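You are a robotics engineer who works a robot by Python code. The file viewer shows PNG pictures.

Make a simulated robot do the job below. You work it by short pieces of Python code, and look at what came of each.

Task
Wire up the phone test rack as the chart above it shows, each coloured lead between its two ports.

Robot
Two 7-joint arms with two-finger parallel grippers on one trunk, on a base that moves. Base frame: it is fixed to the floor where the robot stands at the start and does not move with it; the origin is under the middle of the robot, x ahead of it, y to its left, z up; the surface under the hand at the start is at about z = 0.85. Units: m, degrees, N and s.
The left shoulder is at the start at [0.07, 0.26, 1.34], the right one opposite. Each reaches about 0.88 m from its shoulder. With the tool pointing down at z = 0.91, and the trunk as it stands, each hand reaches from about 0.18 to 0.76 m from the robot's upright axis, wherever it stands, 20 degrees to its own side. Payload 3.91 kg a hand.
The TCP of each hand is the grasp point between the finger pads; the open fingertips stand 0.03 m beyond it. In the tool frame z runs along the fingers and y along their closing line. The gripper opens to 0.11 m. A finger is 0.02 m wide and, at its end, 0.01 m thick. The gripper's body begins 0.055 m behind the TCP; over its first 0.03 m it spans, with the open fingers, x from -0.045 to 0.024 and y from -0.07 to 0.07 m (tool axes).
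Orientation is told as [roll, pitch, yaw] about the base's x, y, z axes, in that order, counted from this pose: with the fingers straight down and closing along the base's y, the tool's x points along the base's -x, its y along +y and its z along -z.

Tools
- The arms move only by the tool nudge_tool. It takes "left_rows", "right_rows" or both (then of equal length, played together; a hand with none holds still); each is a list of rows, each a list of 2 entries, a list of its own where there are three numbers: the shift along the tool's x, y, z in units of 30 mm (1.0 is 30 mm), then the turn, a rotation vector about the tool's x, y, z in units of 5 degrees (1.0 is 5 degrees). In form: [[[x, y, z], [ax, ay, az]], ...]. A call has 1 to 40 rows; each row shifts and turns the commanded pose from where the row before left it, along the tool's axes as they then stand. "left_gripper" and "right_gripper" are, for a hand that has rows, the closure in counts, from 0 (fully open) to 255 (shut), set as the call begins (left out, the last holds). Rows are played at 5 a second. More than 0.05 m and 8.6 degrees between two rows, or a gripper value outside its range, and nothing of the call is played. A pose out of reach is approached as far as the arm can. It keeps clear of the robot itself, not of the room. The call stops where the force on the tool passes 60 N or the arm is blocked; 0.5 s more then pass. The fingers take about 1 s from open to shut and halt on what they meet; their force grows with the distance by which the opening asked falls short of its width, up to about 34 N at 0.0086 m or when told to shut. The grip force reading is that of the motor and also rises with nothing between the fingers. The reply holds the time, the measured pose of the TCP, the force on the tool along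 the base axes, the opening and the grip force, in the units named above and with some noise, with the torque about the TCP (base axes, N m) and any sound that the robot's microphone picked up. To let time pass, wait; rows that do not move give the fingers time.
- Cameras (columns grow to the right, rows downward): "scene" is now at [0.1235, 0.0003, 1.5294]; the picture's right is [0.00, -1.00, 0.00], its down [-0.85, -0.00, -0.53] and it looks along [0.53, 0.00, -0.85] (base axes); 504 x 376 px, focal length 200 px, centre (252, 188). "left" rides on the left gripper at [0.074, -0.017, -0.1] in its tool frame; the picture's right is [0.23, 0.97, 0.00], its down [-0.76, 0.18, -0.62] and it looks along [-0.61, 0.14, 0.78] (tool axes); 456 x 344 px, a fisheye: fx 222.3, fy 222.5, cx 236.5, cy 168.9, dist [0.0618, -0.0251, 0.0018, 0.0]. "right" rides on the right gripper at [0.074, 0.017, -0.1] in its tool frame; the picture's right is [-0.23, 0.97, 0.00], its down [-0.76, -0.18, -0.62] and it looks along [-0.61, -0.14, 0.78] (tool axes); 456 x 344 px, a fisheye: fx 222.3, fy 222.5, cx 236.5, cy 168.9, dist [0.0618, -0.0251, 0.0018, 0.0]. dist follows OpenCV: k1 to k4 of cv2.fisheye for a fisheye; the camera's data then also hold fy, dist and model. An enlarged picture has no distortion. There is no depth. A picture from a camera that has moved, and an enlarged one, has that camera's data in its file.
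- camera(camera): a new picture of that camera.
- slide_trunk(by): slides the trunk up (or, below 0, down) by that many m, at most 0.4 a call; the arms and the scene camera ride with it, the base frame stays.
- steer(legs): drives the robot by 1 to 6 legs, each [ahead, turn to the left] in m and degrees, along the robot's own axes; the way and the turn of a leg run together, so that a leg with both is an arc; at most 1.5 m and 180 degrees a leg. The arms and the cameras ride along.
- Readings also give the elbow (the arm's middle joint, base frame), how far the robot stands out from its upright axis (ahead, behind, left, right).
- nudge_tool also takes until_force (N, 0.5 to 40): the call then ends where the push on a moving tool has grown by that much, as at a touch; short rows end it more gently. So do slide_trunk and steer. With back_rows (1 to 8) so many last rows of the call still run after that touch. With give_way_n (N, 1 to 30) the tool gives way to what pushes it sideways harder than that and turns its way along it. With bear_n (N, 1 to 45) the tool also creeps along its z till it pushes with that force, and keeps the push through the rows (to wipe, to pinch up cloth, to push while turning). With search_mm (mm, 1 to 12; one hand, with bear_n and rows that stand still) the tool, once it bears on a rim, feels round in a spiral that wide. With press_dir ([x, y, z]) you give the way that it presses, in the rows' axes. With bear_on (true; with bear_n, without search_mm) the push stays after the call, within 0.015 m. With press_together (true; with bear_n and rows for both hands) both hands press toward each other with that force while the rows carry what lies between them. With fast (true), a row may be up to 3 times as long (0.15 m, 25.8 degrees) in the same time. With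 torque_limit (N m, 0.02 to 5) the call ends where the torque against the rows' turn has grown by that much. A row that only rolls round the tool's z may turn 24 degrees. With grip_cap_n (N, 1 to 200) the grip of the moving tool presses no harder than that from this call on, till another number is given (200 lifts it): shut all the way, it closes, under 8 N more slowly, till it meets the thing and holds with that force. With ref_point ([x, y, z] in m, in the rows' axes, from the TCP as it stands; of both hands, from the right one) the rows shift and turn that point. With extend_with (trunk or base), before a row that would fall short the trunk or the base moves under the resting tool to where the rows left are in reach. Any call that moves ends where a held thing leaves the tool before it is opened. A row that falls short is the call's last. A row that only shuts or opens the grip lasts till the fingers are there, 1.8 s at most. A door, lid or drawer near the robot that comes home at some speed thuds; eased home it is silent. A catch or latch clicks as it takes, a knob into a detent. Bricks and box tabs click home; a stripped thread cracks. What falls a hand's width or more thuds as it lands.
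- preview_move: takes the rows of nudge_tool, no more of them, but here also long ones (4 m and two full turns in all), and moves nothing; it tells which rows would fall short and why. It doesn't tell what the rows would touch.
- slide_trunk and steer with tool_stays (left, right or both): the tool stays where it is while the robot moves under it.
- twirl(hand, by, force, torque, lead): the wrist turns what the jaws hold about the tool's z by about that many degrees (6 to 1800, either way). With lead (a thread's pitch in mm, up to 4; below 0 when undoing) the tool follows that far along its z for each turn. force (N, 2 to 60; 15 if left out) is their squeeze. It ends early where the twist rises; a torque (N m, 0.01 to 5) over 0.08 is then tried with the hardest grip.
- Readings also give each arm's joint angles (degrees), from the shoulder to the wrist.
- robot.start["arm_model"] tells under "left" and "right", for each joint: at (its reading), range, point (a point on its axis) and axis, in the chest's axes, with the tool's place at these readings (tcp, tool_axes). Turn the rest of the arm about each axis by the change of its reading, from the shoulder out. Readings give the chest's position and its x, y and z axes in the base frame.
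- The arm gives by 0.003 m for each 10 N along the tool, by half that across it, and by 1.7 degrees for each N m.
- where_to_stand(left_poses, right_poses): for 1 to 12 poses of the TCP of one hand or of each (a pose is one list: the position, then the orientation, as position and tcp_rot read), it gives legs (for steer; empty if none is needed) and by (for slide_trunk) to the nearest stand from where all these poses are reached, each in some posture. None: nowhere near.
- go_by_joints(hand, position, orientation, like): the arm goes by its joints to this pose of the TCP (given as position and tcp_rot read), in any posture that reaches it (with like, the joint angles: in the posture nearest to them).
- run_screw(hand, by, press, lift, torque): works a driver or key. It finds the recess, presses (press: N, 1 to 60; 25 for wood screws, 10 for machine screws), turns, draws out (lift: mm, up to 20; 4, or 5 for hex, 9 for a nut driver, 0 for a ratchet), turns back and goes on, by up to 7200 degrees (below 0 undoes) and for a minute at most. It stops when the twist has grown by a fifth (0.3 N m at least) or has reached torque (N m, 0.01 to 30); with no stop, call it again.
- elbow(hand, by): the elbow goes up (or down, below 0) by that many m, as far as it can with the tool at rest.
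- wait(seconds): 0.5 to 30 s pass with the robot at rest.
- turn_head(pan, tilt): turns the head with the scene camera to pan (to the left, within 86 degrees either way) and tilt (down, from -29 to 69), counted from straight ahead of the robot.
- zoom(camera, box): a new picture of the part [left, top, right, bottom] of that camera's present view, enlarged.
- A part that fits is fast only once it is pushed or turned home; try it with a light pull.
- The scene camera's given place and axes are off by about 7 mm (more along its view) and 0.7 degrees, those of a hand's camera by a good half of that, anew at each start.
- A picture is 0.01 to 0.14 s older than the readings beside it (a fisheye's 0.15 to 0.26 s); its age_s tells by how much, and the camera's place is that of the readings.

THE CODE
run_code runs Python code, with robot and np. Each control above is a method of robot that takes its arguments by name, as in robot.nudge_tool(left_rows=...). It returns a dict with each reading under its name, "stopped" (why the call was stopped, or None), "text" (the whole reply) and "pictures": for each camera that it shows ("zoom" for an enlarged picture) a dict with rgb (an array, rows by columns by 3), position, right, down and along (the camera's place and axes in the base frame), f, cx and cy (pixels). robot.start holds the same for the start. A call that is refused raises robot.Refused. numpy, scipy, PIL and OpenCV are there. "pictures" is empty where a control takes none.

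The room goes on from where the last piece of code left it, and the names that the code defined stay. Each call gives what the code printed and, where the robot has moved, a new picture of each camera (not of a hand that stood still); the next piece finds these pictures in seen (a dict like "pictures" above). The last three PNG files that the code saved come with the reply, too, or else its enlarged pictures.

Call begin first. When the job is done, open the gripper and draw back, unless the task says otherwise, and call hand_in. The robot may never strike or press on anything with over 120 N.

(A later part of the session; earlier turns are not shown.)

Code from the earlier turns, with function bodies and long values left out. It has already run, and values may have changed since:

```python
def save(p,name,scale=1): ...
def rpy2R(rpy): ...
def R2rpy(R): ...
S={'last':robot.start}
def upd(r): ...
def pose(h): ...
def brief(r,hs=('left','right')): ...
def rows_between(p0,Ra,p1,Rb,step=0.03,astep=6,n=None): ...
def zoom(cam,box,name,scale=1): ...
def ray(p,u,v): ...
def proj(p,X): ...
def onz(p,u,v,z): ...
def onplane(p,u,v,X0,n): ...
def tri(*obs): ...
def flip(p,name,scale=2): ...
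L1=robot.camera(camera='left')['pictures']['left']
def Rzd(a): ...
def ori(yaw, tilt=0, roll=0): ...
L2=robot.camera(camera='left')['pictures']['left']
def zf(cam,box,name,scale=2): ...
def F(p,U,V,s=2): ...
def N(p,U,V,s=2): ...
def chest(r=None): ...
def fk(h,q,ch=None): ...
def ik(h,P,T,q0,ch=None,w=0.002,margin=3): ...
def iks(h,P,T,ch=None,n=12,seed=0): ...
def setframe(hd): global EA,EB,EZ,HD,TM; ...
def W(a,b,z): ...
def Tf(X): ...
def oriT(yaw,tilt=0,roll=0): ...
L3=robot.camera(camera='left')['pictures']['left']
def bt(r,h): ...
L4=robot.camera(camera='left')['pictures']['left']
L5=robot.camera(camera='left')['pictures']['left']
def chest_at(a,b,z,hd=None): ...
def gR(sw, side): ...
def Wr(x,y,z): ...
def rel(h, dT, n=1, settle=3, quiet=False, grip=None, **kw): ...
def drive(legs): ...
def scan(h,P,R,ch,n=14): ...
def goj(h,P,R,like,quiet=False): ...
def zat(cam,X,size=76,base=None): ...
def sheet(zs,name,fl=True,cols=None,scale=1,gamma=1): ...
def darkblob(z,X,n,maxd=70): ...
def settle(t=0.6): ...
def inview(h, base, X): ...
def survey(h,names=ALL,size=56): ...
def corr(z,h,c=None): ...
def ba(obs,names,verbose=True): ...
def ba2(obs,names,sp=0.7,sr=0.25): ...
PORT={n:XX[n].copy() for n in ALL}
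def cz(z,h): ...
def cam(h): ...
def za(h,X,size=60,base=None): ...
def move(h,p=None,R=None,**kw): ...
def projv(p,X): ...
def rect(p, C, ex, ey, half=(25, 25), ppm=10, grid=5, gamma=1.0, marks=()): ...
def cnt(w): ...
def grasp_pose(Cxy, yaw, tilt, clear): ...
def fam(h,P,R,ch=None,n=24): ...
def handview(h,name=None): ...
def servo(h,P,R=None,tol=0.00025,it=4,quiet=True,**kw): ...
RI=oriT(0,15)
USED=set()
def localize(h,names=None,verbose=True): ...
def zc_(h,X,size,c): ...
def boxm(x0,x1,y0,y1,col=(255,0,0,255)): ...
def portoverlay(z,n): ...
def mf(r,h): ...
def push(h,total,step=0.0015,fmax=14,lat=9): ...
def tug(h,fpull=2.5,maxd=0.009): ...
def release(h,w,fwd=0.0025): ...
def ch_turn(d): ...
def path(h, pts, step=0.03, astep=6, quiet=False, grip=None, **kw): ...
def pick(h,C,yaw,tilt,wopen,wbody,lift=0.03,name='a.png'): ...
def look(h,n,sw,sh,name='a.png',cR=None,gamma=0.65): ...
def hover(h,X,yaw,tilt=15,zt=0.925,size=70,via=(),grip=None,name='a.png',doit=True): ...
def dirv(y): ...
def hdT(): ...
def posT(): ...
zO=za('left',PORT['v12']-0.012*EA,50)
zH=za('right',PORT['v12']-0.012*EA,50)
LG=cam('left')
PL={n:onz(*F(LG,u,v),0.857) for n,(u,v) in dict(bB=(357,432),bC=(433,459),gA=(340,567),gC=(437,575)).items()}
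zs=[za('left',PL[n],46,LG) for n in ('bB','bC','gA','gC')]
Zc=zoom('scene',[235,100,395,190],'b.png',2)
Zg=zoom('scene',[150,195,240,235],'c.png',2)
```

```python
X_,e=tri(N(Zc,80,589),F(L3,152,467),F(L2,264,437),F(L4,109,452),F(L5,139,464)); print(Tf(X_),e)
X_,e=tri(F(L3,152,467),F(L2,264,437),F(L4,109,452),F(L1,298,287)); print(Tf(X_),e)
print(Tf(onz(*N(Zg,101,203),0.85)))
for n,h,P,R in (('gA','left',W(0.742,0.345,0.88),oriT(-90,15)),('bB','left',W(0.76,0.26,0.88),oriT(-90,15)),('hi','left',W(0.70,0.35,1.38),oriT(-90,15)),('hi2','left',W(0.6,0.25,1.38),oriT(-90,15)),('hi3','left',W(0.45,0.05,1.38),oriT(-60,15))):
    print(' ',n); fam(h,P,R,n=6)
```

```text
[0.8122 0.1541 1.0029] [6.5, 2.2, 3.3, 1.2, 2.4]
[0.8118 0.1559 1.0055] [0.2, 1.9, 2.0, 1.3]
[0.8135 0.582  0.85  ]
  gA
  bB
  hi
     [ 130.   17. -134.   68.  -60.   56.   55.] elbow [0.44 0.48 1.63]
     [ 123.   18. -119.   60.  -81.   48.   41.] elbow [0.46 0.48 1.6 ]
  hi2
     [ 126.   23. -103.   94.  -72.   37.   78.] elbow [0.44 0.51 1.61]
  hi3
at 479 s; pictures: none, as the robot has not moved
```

```python
r=move('left',W(0.56,0.35,1.22),oriT(-90,15))
r=move('right',W(0.5,-0.2,1.25),oriT(60,25))
r=drive([[0,36-hdT()],[-0.205,0]])
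if not r['stopped']: r=drive([[0,-hdT()],[0.08-posT()[0],0]])
print(posT(),hdT())
r=upd(robot.slide_trunk(by=-0.16)); print(r['stopped'],r['chest position']); bt(r,'left'); bt(r,'right')
for n,h,P,R in (('gA','left',W(0.742,0.345,0.88),oriT(-90,15)),('bB','left',W(0.76,0.26,0.88),oriT(-90,15))):
    print(' ',n); fam(h,P,R,n=8)
```

```text
t=481.2 None left T-pos=[0.5627 0.3509 1.2187] rot=[0.3, -14.9, -100.5] F=[ 0.1 -0.6  0.1] Tq=[ 0.   -0.01 -0.02] w=0.11 gf=0.1 j=[106.8, 42.0, -98.9, 113.9, -72.4, 16.4, 74.9]
t=483.0 None right T-pos=[ 0.4996 -0.2022  1.2502] rot=[-0.2, -25.0, 49.4] F=[ 0.8 -0.4 -0.2] Tq=[ 0.03 -0.04  0.  ] w=0.0227 gf=0.0 j=[104.9, 71.1, -86.2, 131.5, -74.6, 14.0, 95.9]
drive None [-0.0874, 0.0237, 25.4] [-0.0963  0.0062  1.4001]
drive None [0.0798, -0.0037, -10.9] [0.0738 0.0085 1.3997]
[0.0791 0.0111] -0.2599999999999998
None [0.0773, -0.0057, 1.2403]
t=492.8 None left T-pos=[0.5663 0.2274 1.0612] rot=[0.2, -14.9, -100.8] F=[-0.7  0.2  0.3] Tq=[ 0.01  0.02 -0.03] w=0.11 gf=0.1 j=[106.6, 41.9, -98.8, 113.7, -72.5, 16.4, 74.8]
t=492.8 None right T-pos=[ 0.5007 -0.3253  1.0909] rot=[-0.3, -25.0, 49.3] F=[-0.6 -0.4  0.8] Tq=[ 0.01 -0.01  0.01] w=0.0227 gf=0.1 j=[105.1, 71.0, -86.4, 131.4, -74.6, 14.0, 95.9]
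  gA
     [  89.   24. -125.   45.  -55.   37.   31.] elbow [0.5  0.4  1.22]
     [ 90.   8. 144.  38.  65.  31. 128.] elbow [0.52 0.34 1.22]
     [  82.   20. -102.   26.  -75.   25.    8.] elbow [0.51 0.37 1.19]
     [ 61.  13.  30.  25. -75. -97. -39.] elbow [0.48 0.37 1.09]
     [  53.    3.   37.   50.  -45. -109.  -71.] elbow [0.46 0.31 1.03]
  bB
     [  84.   11. -109.   26.  -70.   29.   19.] elbow [0.52 0.32 1.19]
     [ 85.   3. 139.  23.  72.  29. 148.] elbow [0.52 0.31 1.18]
     [ 62.   6.  22.  26. -70. -92. -35.] elbow [0.49 0.32 1.09]
     [  53.   -3.   28.   49.  -38. -105.  -68.] elbow [0.47 0.27 1.03]
at 493 s; pictures: scene, right, left
```

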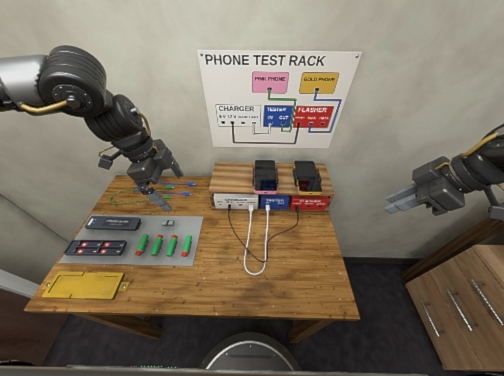

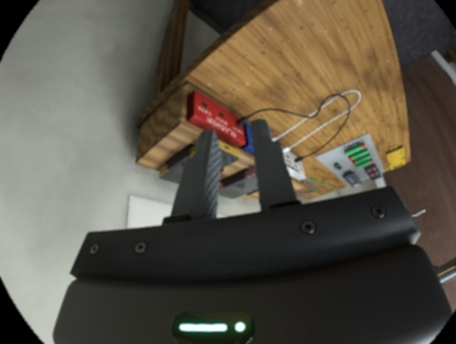

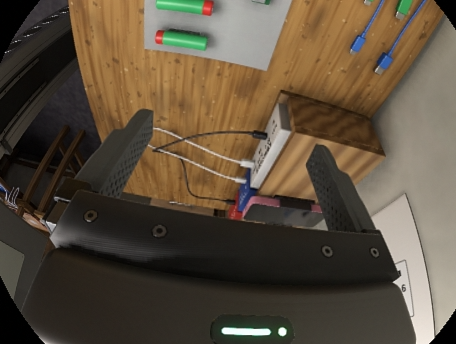

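```python
r=move('left',W(0.68,0.345,1.0),oriT(-88,15),grip=cnt(0.023))
r=move('left',W(0.725,0.349,0.925),oriT(-88,15),step=0.015)
settle(); b=cam('left'); XG=PL['gA'].copy(); XG[2]=0.858; z=za('left',XG,90,b)
sheet([{'rgb':z['rgb'][::-1,::-1]},rect(z,XG,EA,EB,half=(35,25),gamma=0.8)],'a.png',fl=False); print(Tf(XG))
# gripper body's real width from this camera: rail corners
p,R=pose('left')
```

```text
t=494.7 None left T-pos=[0.6789 0.3442 0.9998] rot=[0.2, -15.1, -98.7] F=[-0.4  0.2 -0.4] Tq=[ 0.01 -0.05 -0.01] w=0.0227 gf=0.0 j=[102.6, 40.5, -112.1, 77.6, -68.0, 23.7, 41.8]
t=496.5 None left T-pos=[0.7248 0.3516 0.9248] rot=[-0.1, -14.9, -98.5] F=[0.  0.5 1.1] Tq=[ 0.   -0.02 -0.01] w=0.0227 gf=0.1 j=[93.4, 31.0, -116.6, 56.0, -62.5, 29.0, 32.2]
[0.7422 0.3405 0.858 ]
at 497 s; pictures: scene, left, a.png
```

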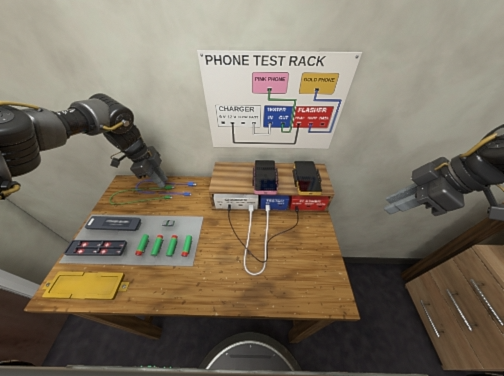

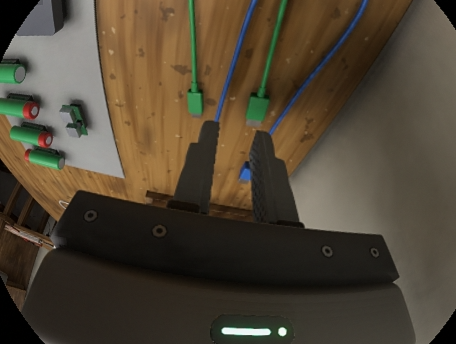

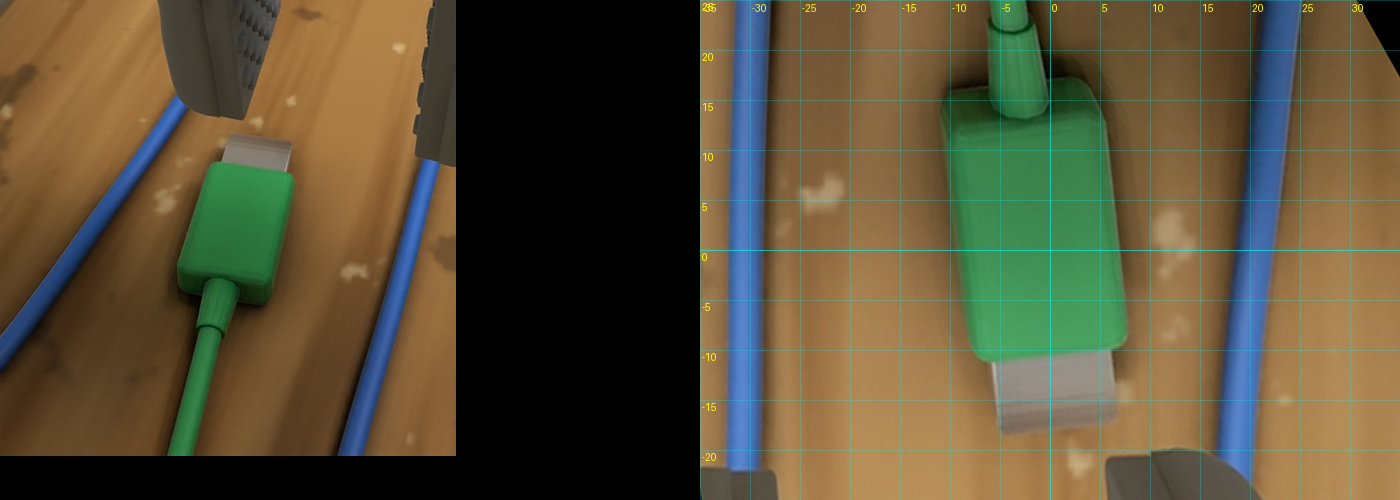

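```python
yw=-83.4; C=XG+W(-0.0017,0.0013,0)-0.0008*dirv(yw)
P,R=grasp_pose(C,yw,15,0.03)
r=move('left',P,R,grip=cnt(0.0215),step=0.004,until_force=4)
if not r['stopped']:
    gp=pick('left',C,yw,15,0.0215,0.013)
```

```text
t=498.6 None left T-pos=[0.7406 0.3486 0.9097] rot=[-0.3, -15.0, -94.0] F=[ 0.   0.9 -0.3] Tq=[ 0.03 -0.04 -0.01] w=0.0219 gf=0.0 j=[91.0, 28.0, -116.8, 49.2, -61.5, 30.3, 34.2]
t=502.7 None left T-pos=[0.7378 0.3497 0.8852] rot=[0.1, -15.0, -94.1] F=[-1.3 -0.3  0.2] Tq=[ 0.01 -0.01 -0.01] w=0.0219 gf=0.0 j=[88.3, 28.0, -116.3, 48.2, -59.3, 29.1, 33.7]
touch: low corner z 0.8493 [-0.2  0.6  0.5]
t=509.8 None left T-pos=[0.7393 0.3504 0.8812] rot=[0.1, -15.0, -94.1] F=[0.  0.8 0.7] Tq=[ 0.01 -0.03  0.  ] w=0.0149 gf=33.5 j=[87.9, 27.8, -116.3, 47.7, -59.1, 29.2, 33.6]
t=512.1 None left T-pos=[0.7392 0.3497 0.9128] rot=[0.1, -15.0, -94.1] F=[ 0.2 -0.1  0.1] Tq=[-0.01  0.01 -0.02] w=0.0148 gf=34.3 j=[91.0, 28.9, -115.4, 50.4, -61.9, 28.9, 34.0]
TCP over desk at grasp 0.0312 TCP-C [-0.0011  0.0078  0.0312]
at 513 s; pictures: scene, left, a.png
```

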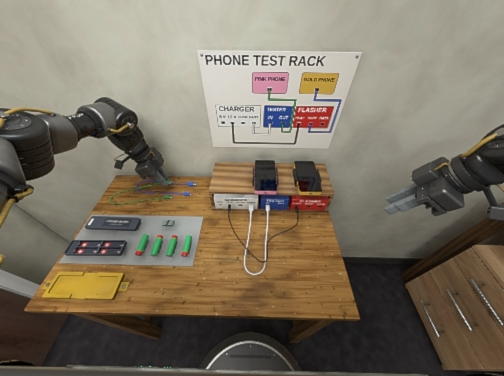

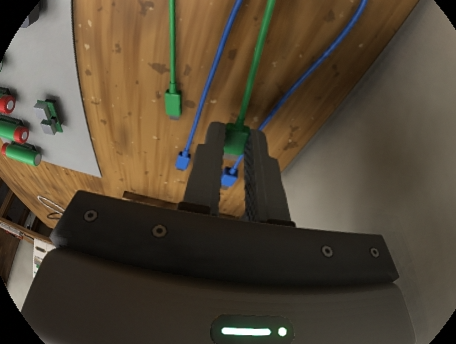

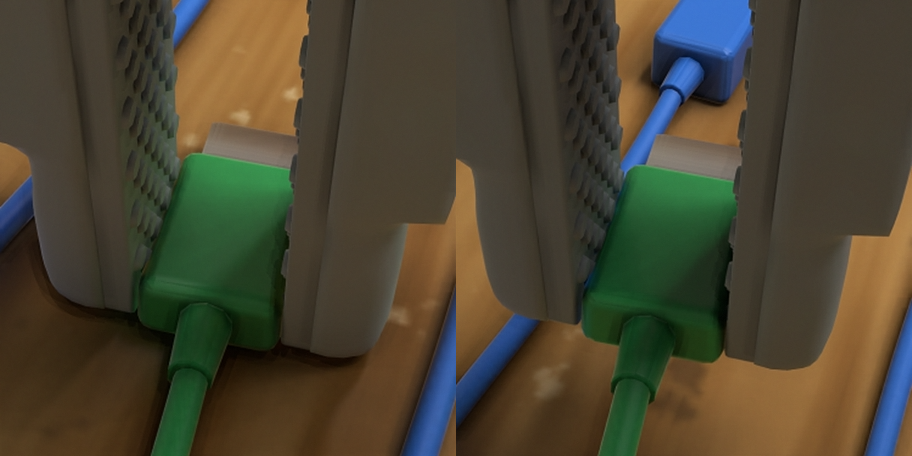

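```python
r=move('left',W(0.705,0.36,1.10),oriT(-88,15),step=0.012)
r=upd(robot.slide_trunk(by=0.17)); bt(r,'left')
Z=zoom('scene',[60,60,300,300],'a.png',2)
```

```text
t=516.4 None left T-pos=[0.705  0.3592 1.1   ] rot=[-0.1, -14.8, -98.4] F=[ 0.3 -0.4 -0.6] Tq=[ 0.01 -0.01  0.03] w=0.0148 gf=34.3 j=[114.5, 33.5, -121.4, 64.8, -74.3, 38.2, 34.3]
t=519.2 None left T-pos=[0.7063 0.3596 1.2692] rot=[-0.1, -14.8, -98.3] F=[-0.   0.6 -0.2] Tq=[-0.01  0.03 -0.02] w=0.0148 gf=34.1 j=[115.3, 33.3, -123.0, 65.3, -73.1, 39.2, 35.0]
at 520 s; pictures: scene, right, left, a.png
```

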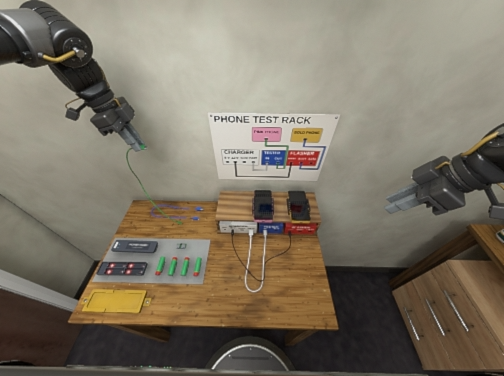

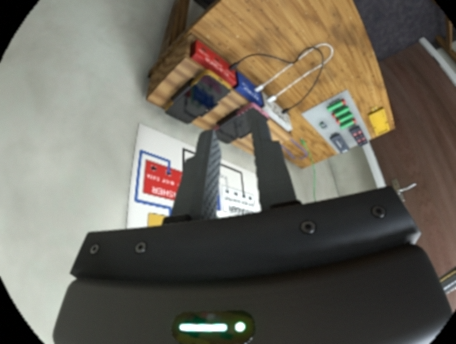

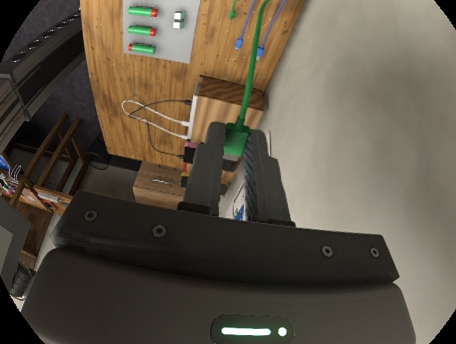

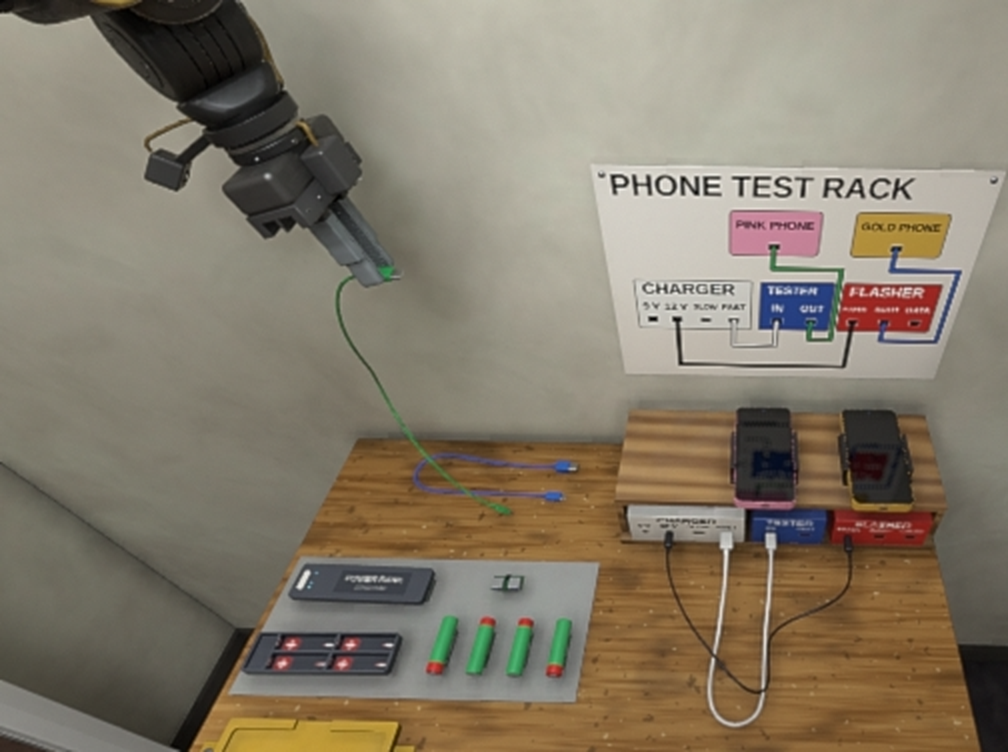

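```python
r=move('left',W(0.70,0.33,1.41),oriT(-88,15),step=0.008)
r=upd(robot.wait(seconds=2))
Z=zoom('scene',[40,20,300,280],'a.png',2)
```

```text
t=525.4 None left T-pos=[0.6986 0.3324 1.4099] rot=[-0.1, -15.4, -98.9] F=[-0.4 -0.3 -0.2] Tq=[-0.02 -0.02  0.  ] w=0.0148 gf=33.9 j=[130.8, 21.2, -139.9, 57.3, -75.7, 61.9, 31.5]
at 527 s; pictures: scene, left, a.png
```

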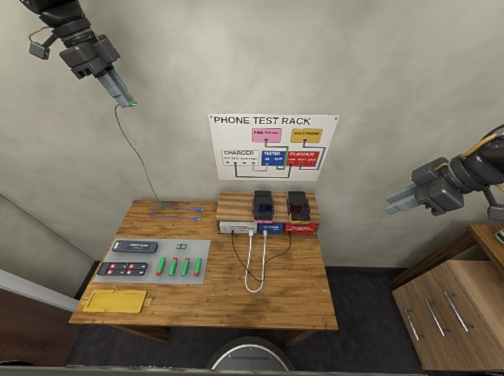

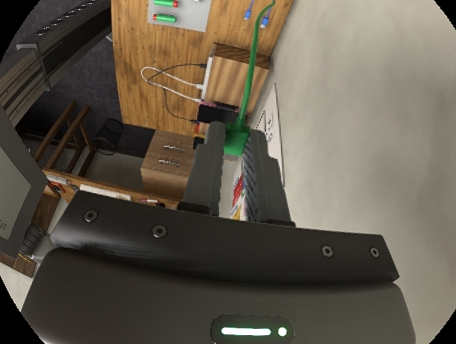

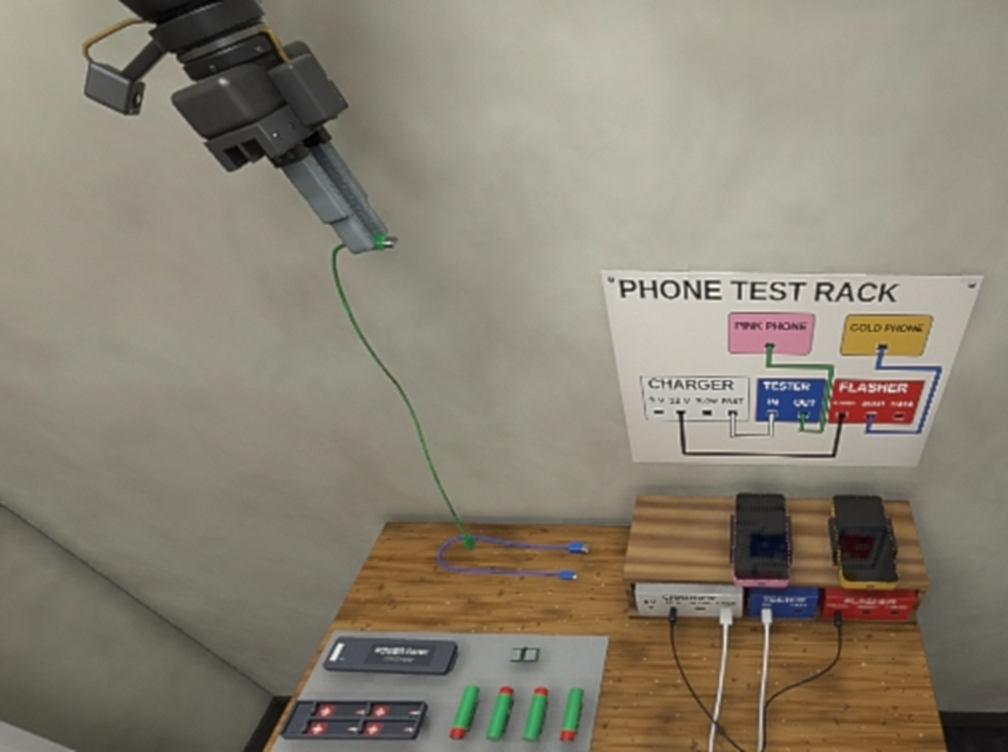

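```python
print(Tf(onplane(Z,235,274,W(0.70,0,0),EA)))
q=np.array(S['last']['left_joint angles'])
for P,yw,tl in ((W(0.55,0.2,1.40),-90,15),(W(0.42,0.1,1.40),-90,15),(W(0.42,0.1,1.40),-110,15),(W(0.38,0.08,1.34),-90,15),(W(0.38,0.08,1.34),-100,0),(W(0.37,0.0,1.28),-90,15),(W(0.38,-0.08,1.15),-90,15),(W(0.42,-0.12,1.05),-70,15)):
    q2,e=ik('left',P,oriT(yw,tl),q); print(Tf(P),yw,tl,np.round(q2),round(e,1))
    if e<1:q=q2
p0,Ra=pose('left'); rows=[]
for P,yw,tl in ((W(0.55,0.2,1.40),-90,15),(W(0.42,0.1,1.39),-95,10),(W(0.38,0.08,1.35),-95,10),(W(0.37,0.0,1.28),-90,15),(W(0.38,-0.08,1.15),-90,15),(W(0.42,-0.12,1.05),-70,15)):
    rows+=rows_between(p0,Ra,P,oriT(yw,tl),n=3); p0,Ra=P,oriT(yw,tl)
print(robot.preview_move(left_rows=rows)['text'])
```

```text
[0.7    0.3782 0.9375]
[0.55 0.2  1.4 ] -90 15 [ 138.   34. -114.  109.  -63.   42.   82.] 0.0
[0.42 0.1  1.4 ] -90 15 [140.  28. -98. 131. -53.  37. 120.] 0.0
[0.42 0.1  1.4 ] -110 15 [138.  27. -99. 128. -52.  42.  98.] 0.0
[0.38 0.08 1.34] -90 15 [ 165.    5. -142.  141.   -0.   21.  125.] 0.9
[0.38 0.08 1.34] -100 0 [ 167.   -3. -136.  136.   -8.   32.  119.] 0.0
[ 0.37 -0.    1.28] -90 15 [ 155.   -9. -133.  137.   -2.    9.  135.] 0.0
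[ 0.38 -0.08  1.15] -90 15 [ 125.  -20. -124.  123.  -24.   -4.  136.] 0.0
[ 0.42 -0.12  1.05] -70 15 [  97.  -20. -120.  105.  -47.  -13.  141.] 0.0
every row is in reach
at 527 s; pictures: scene
```

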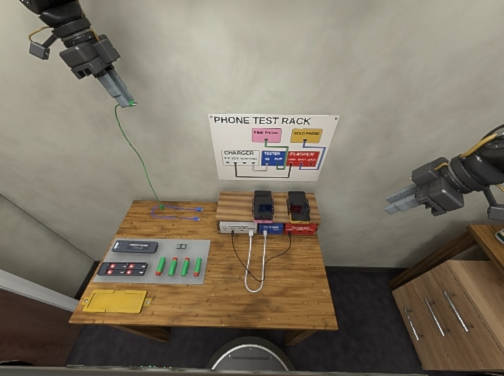

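```python
r=path('left',[(W(0.55,0.2,1.40),-90,15),(W(0.42,0.08,1.39),-95,10),(W(0.385,0.055,1.355),-95,10)],step=0.009)
r=upd(robot.wait(seconds=3))
Z=zoom('scene',[130,170,330,340],'a.png',2)
```

```text
t=538.7 None left T-pos=[0.3859 0.0542 1.3558] rot=[-0.1, -9.9, -105.4] F=[-0.3 -1.4  0.2] Tq=[-0.01  0.01 -0.01] w=0.0148 gf=33.7 j=[132.9, 15.9, -91.1, 134.8, -55.5, 30.3, 127.2]
at 543 s; pictures: scene, left, a.png
```

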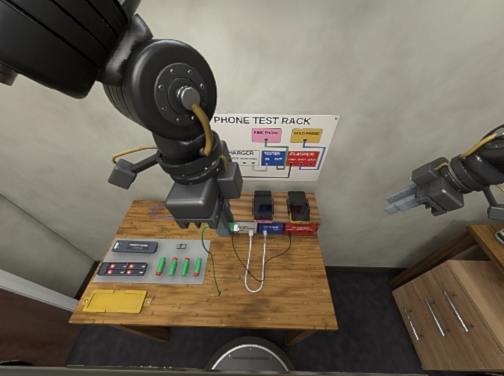

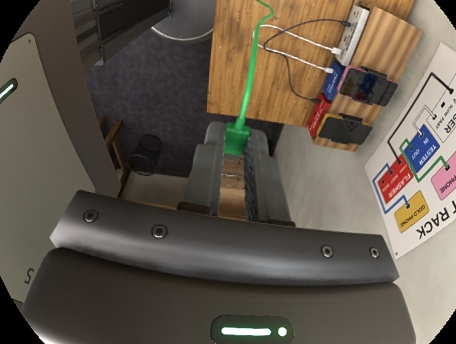

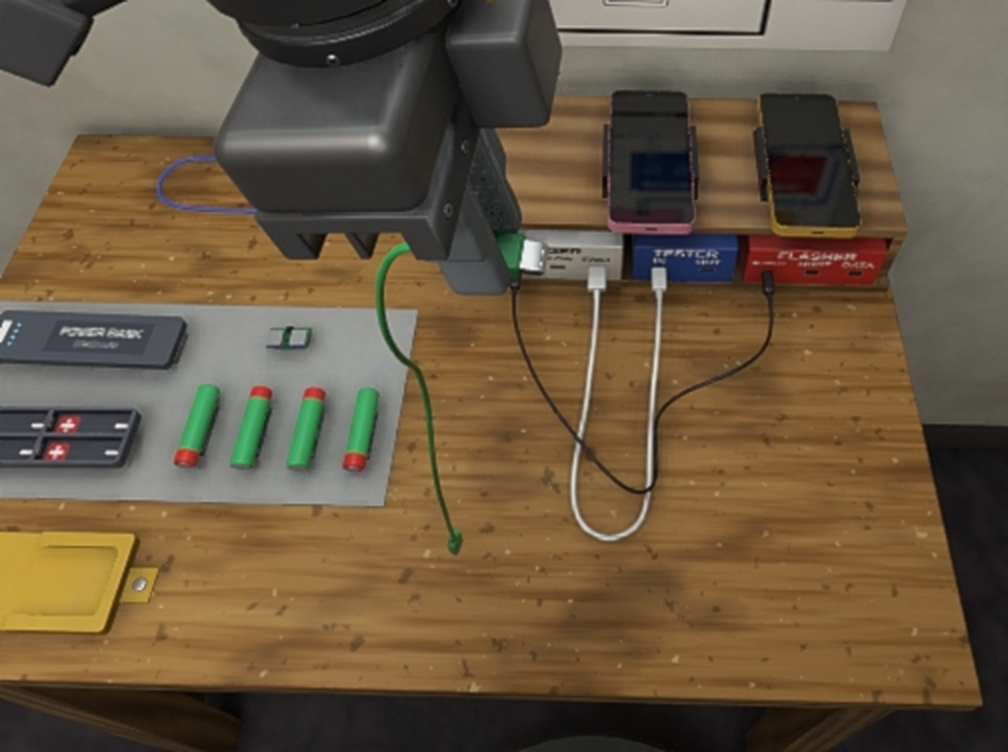

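```python
r=path('left',[(W(0.385,0.045,1.325),-95,10),(W(0.385,-0.01,1.29),-92,12),(W(0.385,-0.07,1.21),-90,15),(W(0.40,-0.11,1.12),-80,15)],step=0.01)
Z=zoom('scene',[150,200,330,335],'a.png',2)
```

```text
t=550.2 None left T-pos=[ 0.3988 -0.1093  1.1185] rot=[0.0, -14.9, -90.4] F=[-0.3 -0.7  0.2] Tq=[0.01 0.02 0.03] w=0.0148 gf=33.8 j=[103.9, -16.3, -111.1, 113.6, -52.0, -8.4, 137.7]
at 550 s; pictures: scene, left, a.png
```

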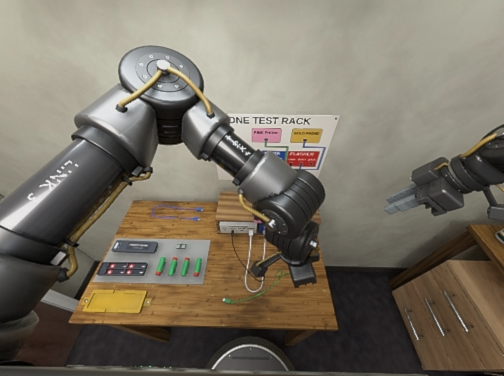

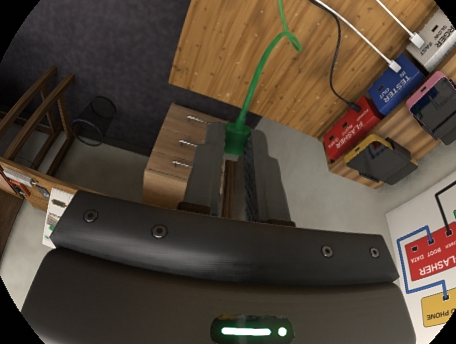

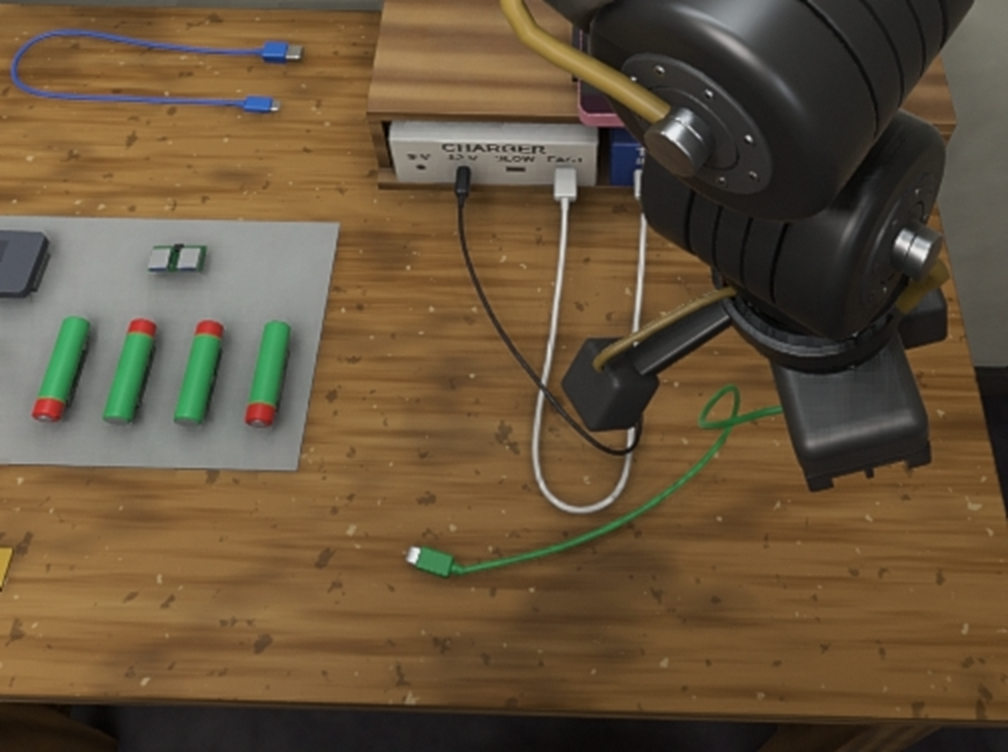

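```python
r=path('left',[(W(0.46,-0.12,1.04),-55,15),(W(0.53,-0.10,0.975),-20,15),(W(0.58,-0.0873,0.94),-3,15),(W(0.585,-0.0873,0.918),0,15)],step=0.012)
r=move('right',W(0.54,-0.28,1.03),oriT(80,48),grip=0)
r=move('right',W(0.548,-0.24,0.94),oriT(80,48),step=0.02)
r=move('left',W(0.601,-0.0880,0.9143),RI,step=0.007)
zH,zO,cH,cO=look('left','OUT',0.012,0.0045)
```

```text
t=556.1 None left T-pos=[ 0.586 -0.088  0.917] rot=[0.2, -15.4, -11.2] F=[ 0.1 -0.4  0. ] Tq=[-0.02 -0.01  0.01] w=0.0148 gf=34.4 j=[63.7, -16.5, -99.6, 51.8, -65.8, -32.7, 154.1]
t=558.4 None right T-pos=[ 0.5403 -0.2806  1.0311] rot=[0.3, -48.0, 69.4] F=[ 0.2 -0.2 -0.2] Tq=[-0.01 -0.01 -0.01] w=0.1095 gf=0.0 j=[67.2, 64.0, -99.2, 102.7, -28.8, 18.6, 46.4]
t=560.0 None right T-pos=[ 0.5488 -0.2397  0.9383] rot=[-0.3, -48.2, 69.4] F=[-0.7  0.2 -0.1] Tq=[-0.01  0.02 -0.03] w=0.1095 gf=0.1 j=[58.0, 53.1, -101.7, 91.3, -19.4, 16.5, 42.8]
t=561.1 None left T-pos=[ 0.6008 -0.0895  0.9153] rot=[-0.2, -15.1, -10.7] F=[0.9 0.3 0. ] Tq=[ 0.01 -0.01 -0.01] w=0.0148 gf=34.1 j=[63.1, -17.1, -97.0, 46.6, -64.2, -32.2, 148.5]
left loc ['v9', 'slow', 'BOOT', 'DATA'] [ 0.16  0.6  -0.29  0.02 -0.01 -0.04] res [-0.02 -0.01  0.04  0.02 -0.02 -0.03  0.01  0.02]
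right loc ['OUT', 'DATA'] [-0.17  0.07 -0.16 -0.01 -0.13 -0.02] res [ 0.    0.01 -0.   -0.  ]
at 562 s; pictures: scene, right, left, a.png
```

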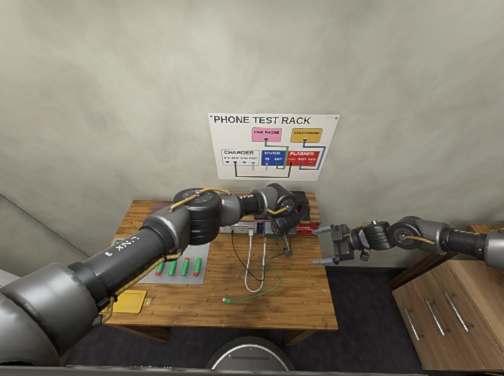

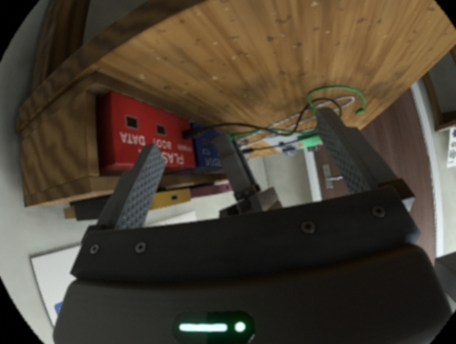

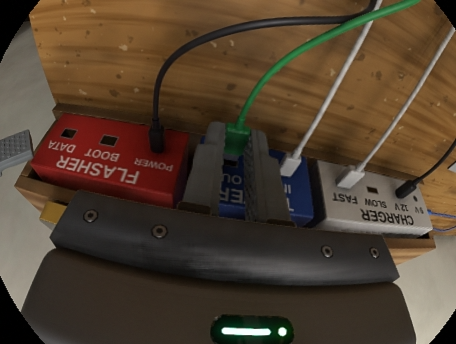

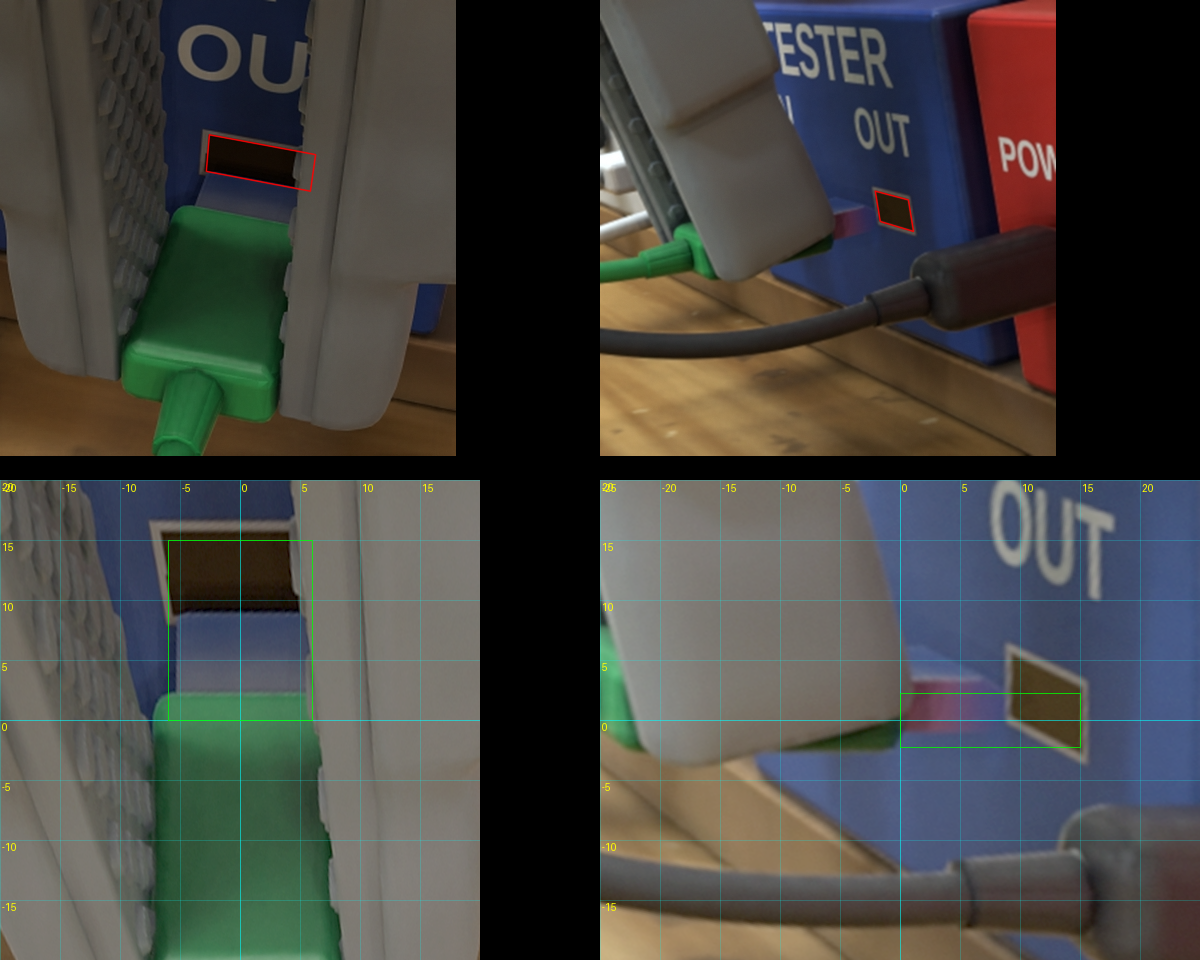

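```python
r=rel('left',[0.0045,0.0008,-0.0012],n=2,settle=4)
zH,zO,cH,cO=look('left','OUT',0.012,0.0045)
```

```text
t=563.0 None left T-pos=[ 0.6056 -0.0877  0.914 ] rot=[-0.2, -15.1, -10.7] F=[ 0.5 -0.6 -0.9] Tq=[ 0.01  0.01 -0.01] w=0.0148 gf=33.6 j=[63.1, -17.4, -97.2, 45.0, -63.5, -31.5, 147.3]
left loc ['v9', 'slow', 'BOOT', 'DATA'] [ 0.17  0.78  0.19  0.01  0.04 -0.01] res [-0.02  0.02  0.04 -0.02 -0.01 -0.03  0.01  0.02]
right loc ['DATA'] [-0.34  0.04 -0.09  0.   -0.06 -0.04] res [0. 0.]
at 564 s; pictures: scene, left, a.png
```

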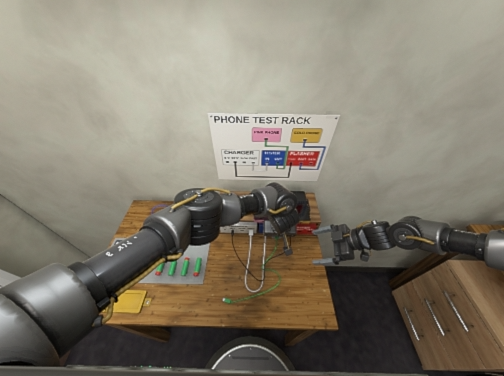

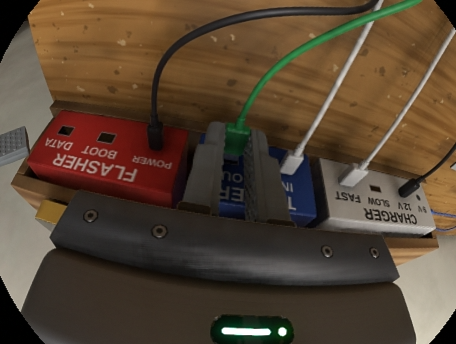

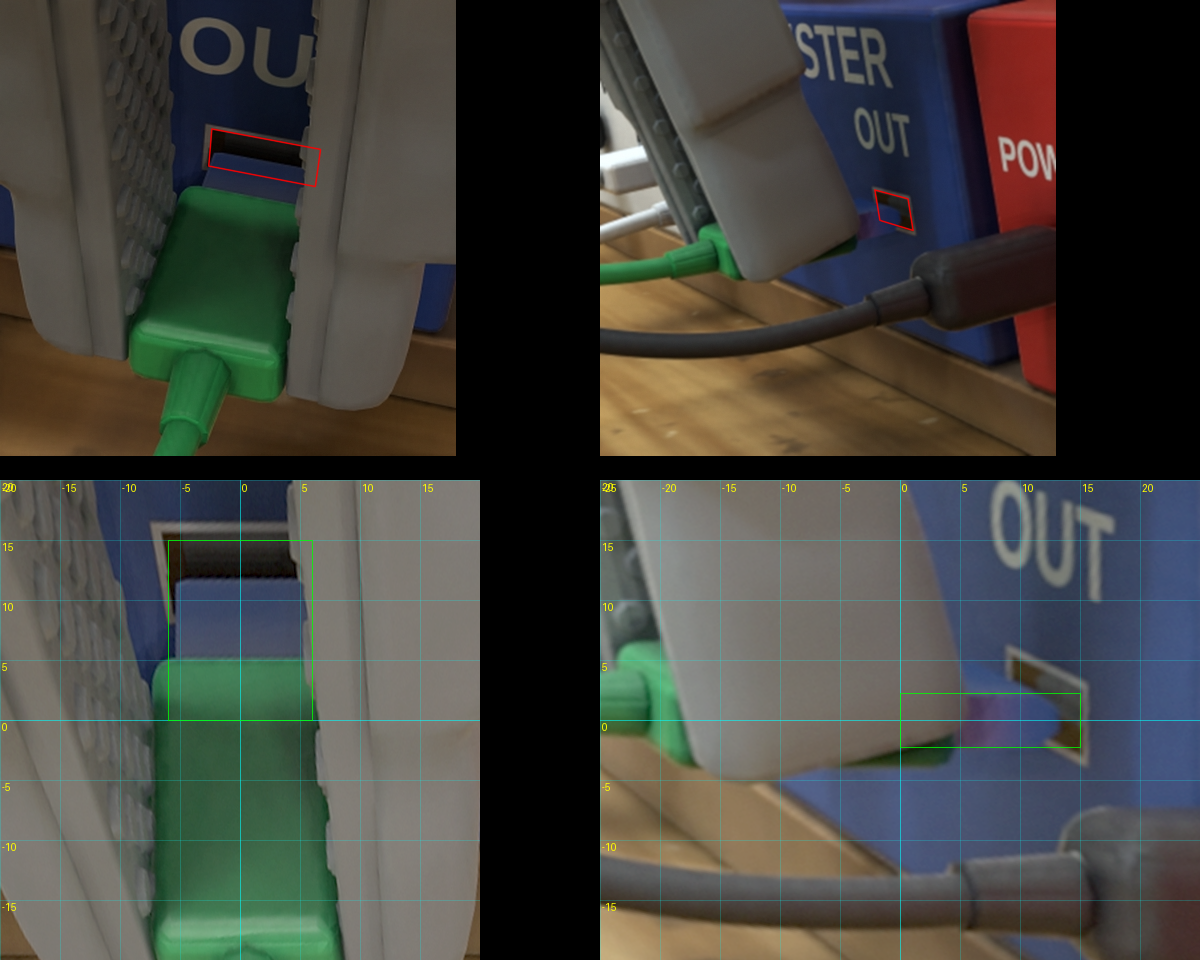

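```python
r=rel('left',[0,0.0006,0.0001],settle=3,quiet=True)
r=push('left',0.0195)
zH,zO,cH,cO=look('left','OUT',0.012,0.0045)
```

```text
cmd 1.5 [ 2.2 -0.3 -1.3] F [-0.4 -0.1  0. ]  []
cmd 3.0 [ 5.1 -0.8 -0.1] F [-0.9  0.1 -0.4]  []
cmd 4.5 [ 6.3 -0.4 -0.6] F [-2.5  0.1  0.1]  []
cmd 6.0 [ 6.4 -1.  -0.4] F [-3.7  0.5 -0.4]  []
cmd 7.5 [ 6.9 -1.1  0. ] F [-5.2  0.8  0.2]  []
cmd 9.0 [ 7.1 -1.   0. ] F [-6.2 -0.1 -0.3]  []
cmd 10.5 [ 8.2 -0.4 -0.7] F [-8.3  1.5 -0.1]  []
cmd 12.0 [ 8.5 -0.3 -0.7] F [-9.1  1.2 -0.2]  []
cmd 13.5 [11.  -0.8 -0.1] F [-8.1  0.3 -0.8]  [('heard', 'snap')]
cmd 15.0 [13.  -0.7 -1. ] F [-8.4  0.2 -0.2]  []
cmd 16.5 [13.2 -0.8 -1. ] F [-9.7  1.2 -0.5]  []
cmd 18.0 [13.4 -0.8 -0.9] F [-13.2   1.1  -0. ]  []
cmd 19.5 [13.5 -0.8 -0.8] F [-15.7   1.7  -0.3]  []
left loc ['v9', 'slow', 'BOOT', 'DATA'] [ 0.08  0.86 -0.55  0.12 -0.04 -0.03] res [-0.03  0.02  0.05 -0.03 -0.01 -0.03 -0.    0.03]
right loc ['DATA'] [-0.64  1.04  0.33 -0.21 -0.08 -0.12] res [0.01 0.  ]
at 577 s; pictures: scene, left, a.png
```

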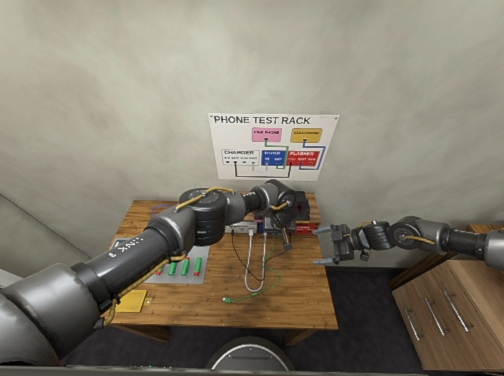

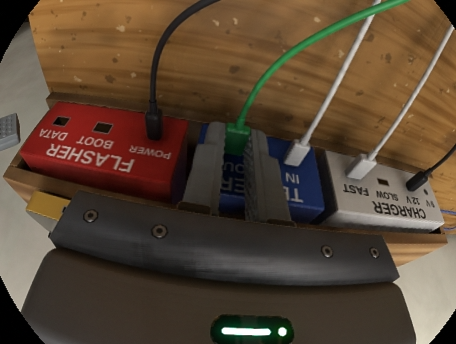

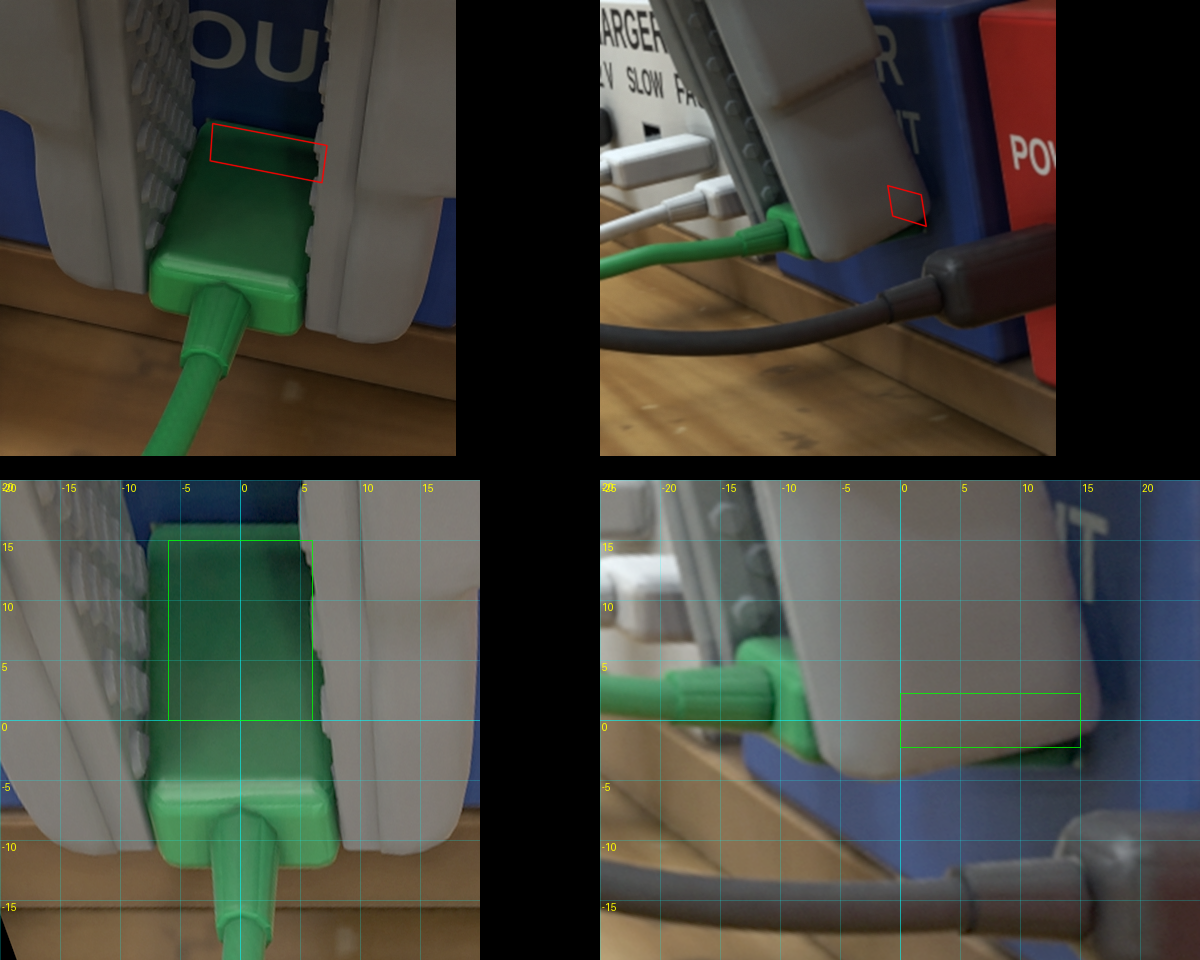

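```python
r=tug('left',1.5,0.012)
r=release('left',0.026); USED.add('OUT')
settle(); zO=za('right',PORT['OUT']-0.012*EA,50); zH=za('left',PORT['OUT']-0.012*EA,50)
sheet([zH,zO],'a.png',scale=1.3,gamma=0.7)
r=path('left',[(W(0.56,0.0,1.04),-20,15),(W(0.55,0.28,1.10),-70,25)])
r=move('right',W(0.52,-0.27,1.06),oriT(75,30))
Z=zoom('scene',[190,205,330,320],'b.png',2)
```

```text
back 1.0 [-0.1 -0.  -0.1] F [-14.3   1.5   1.7] 
back 2.0 [-0.1 -0.  -0.1] F [-14.4   2.    1.8] 
back 3.0 [-0.2 -0.  -0.3] F [-11.    1.2   1.6] 
back 4.0 [-0.2 -0.  -0.3] F [-10.7   1.6   1.9] 
back 5.0 [-0.3 -0.1 -0.3] F [-9.   0.8  2. ] 
back 6.0 [-0.4  0.  -0.4] F [-5.   0.7  1.4] 
back 7.0 [-0.4  0.  -0.4] F [-4.7  0.5  1.5] 
back 8.0 [-0.5  0.  -0.5] F [-1.1 -1.1 -0.2] 
back 9.0 [-0.6 -0.  -0.6] F [ 1.6 -0.7  0.8] 
F [-1.7 -1.1  0.6]
t=590.1 None left T-pos=[ 0.6189 -0.0881  0.9137] rot=[-0.3, -14.9, -10.8] F=[-0.2  0.2 -0.3] Tq=[-0.03  0.    0.02] w=0.0256 gf=0.1 j=[63.3, -18.6, -96.9, 40.2, -62.0, -29.6, 143.4]
t=592.7 None left T-pos=[ 0.5767 -0.0868  0.9891] rot=[-0.4, -14.9, -10.7] F=[ 0.5  0.5 -0.7] Tq=[-0.02 -0.   -0.03] w=0.0256 gf=0.0 j=[67.1, -13.9, -88.6, 63.4, -81.0, -37.3, 163.6]
t=597.0 None left T-pos=[0.5475 0.2806 1.0993] rot=[0.2, -25.1, -80.5] F=[-0.3  0.7  0.3] Tq=[ 0.01  0.   -0.02] w=0.0256 gf=0.0 j=[84.9, 57.8, -98.4, 117.6, -55.2, -3.3, 76.9]
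t=598.7 None right T-pos=[ 0.5188 -0.2707  1.0604] rot=[-0.2, -30.1, 64.6] F=[ 0.4 -0.7  0.2] Tq=[-0.03 -0.02  0.01] w=0.1095 gf=0.1 j=[76.4, 62.2, -98.4, 117.5, -46.7, -2.7, 64.1]
at 599 s; pictures: scene, right, left, a.png, b.png
```

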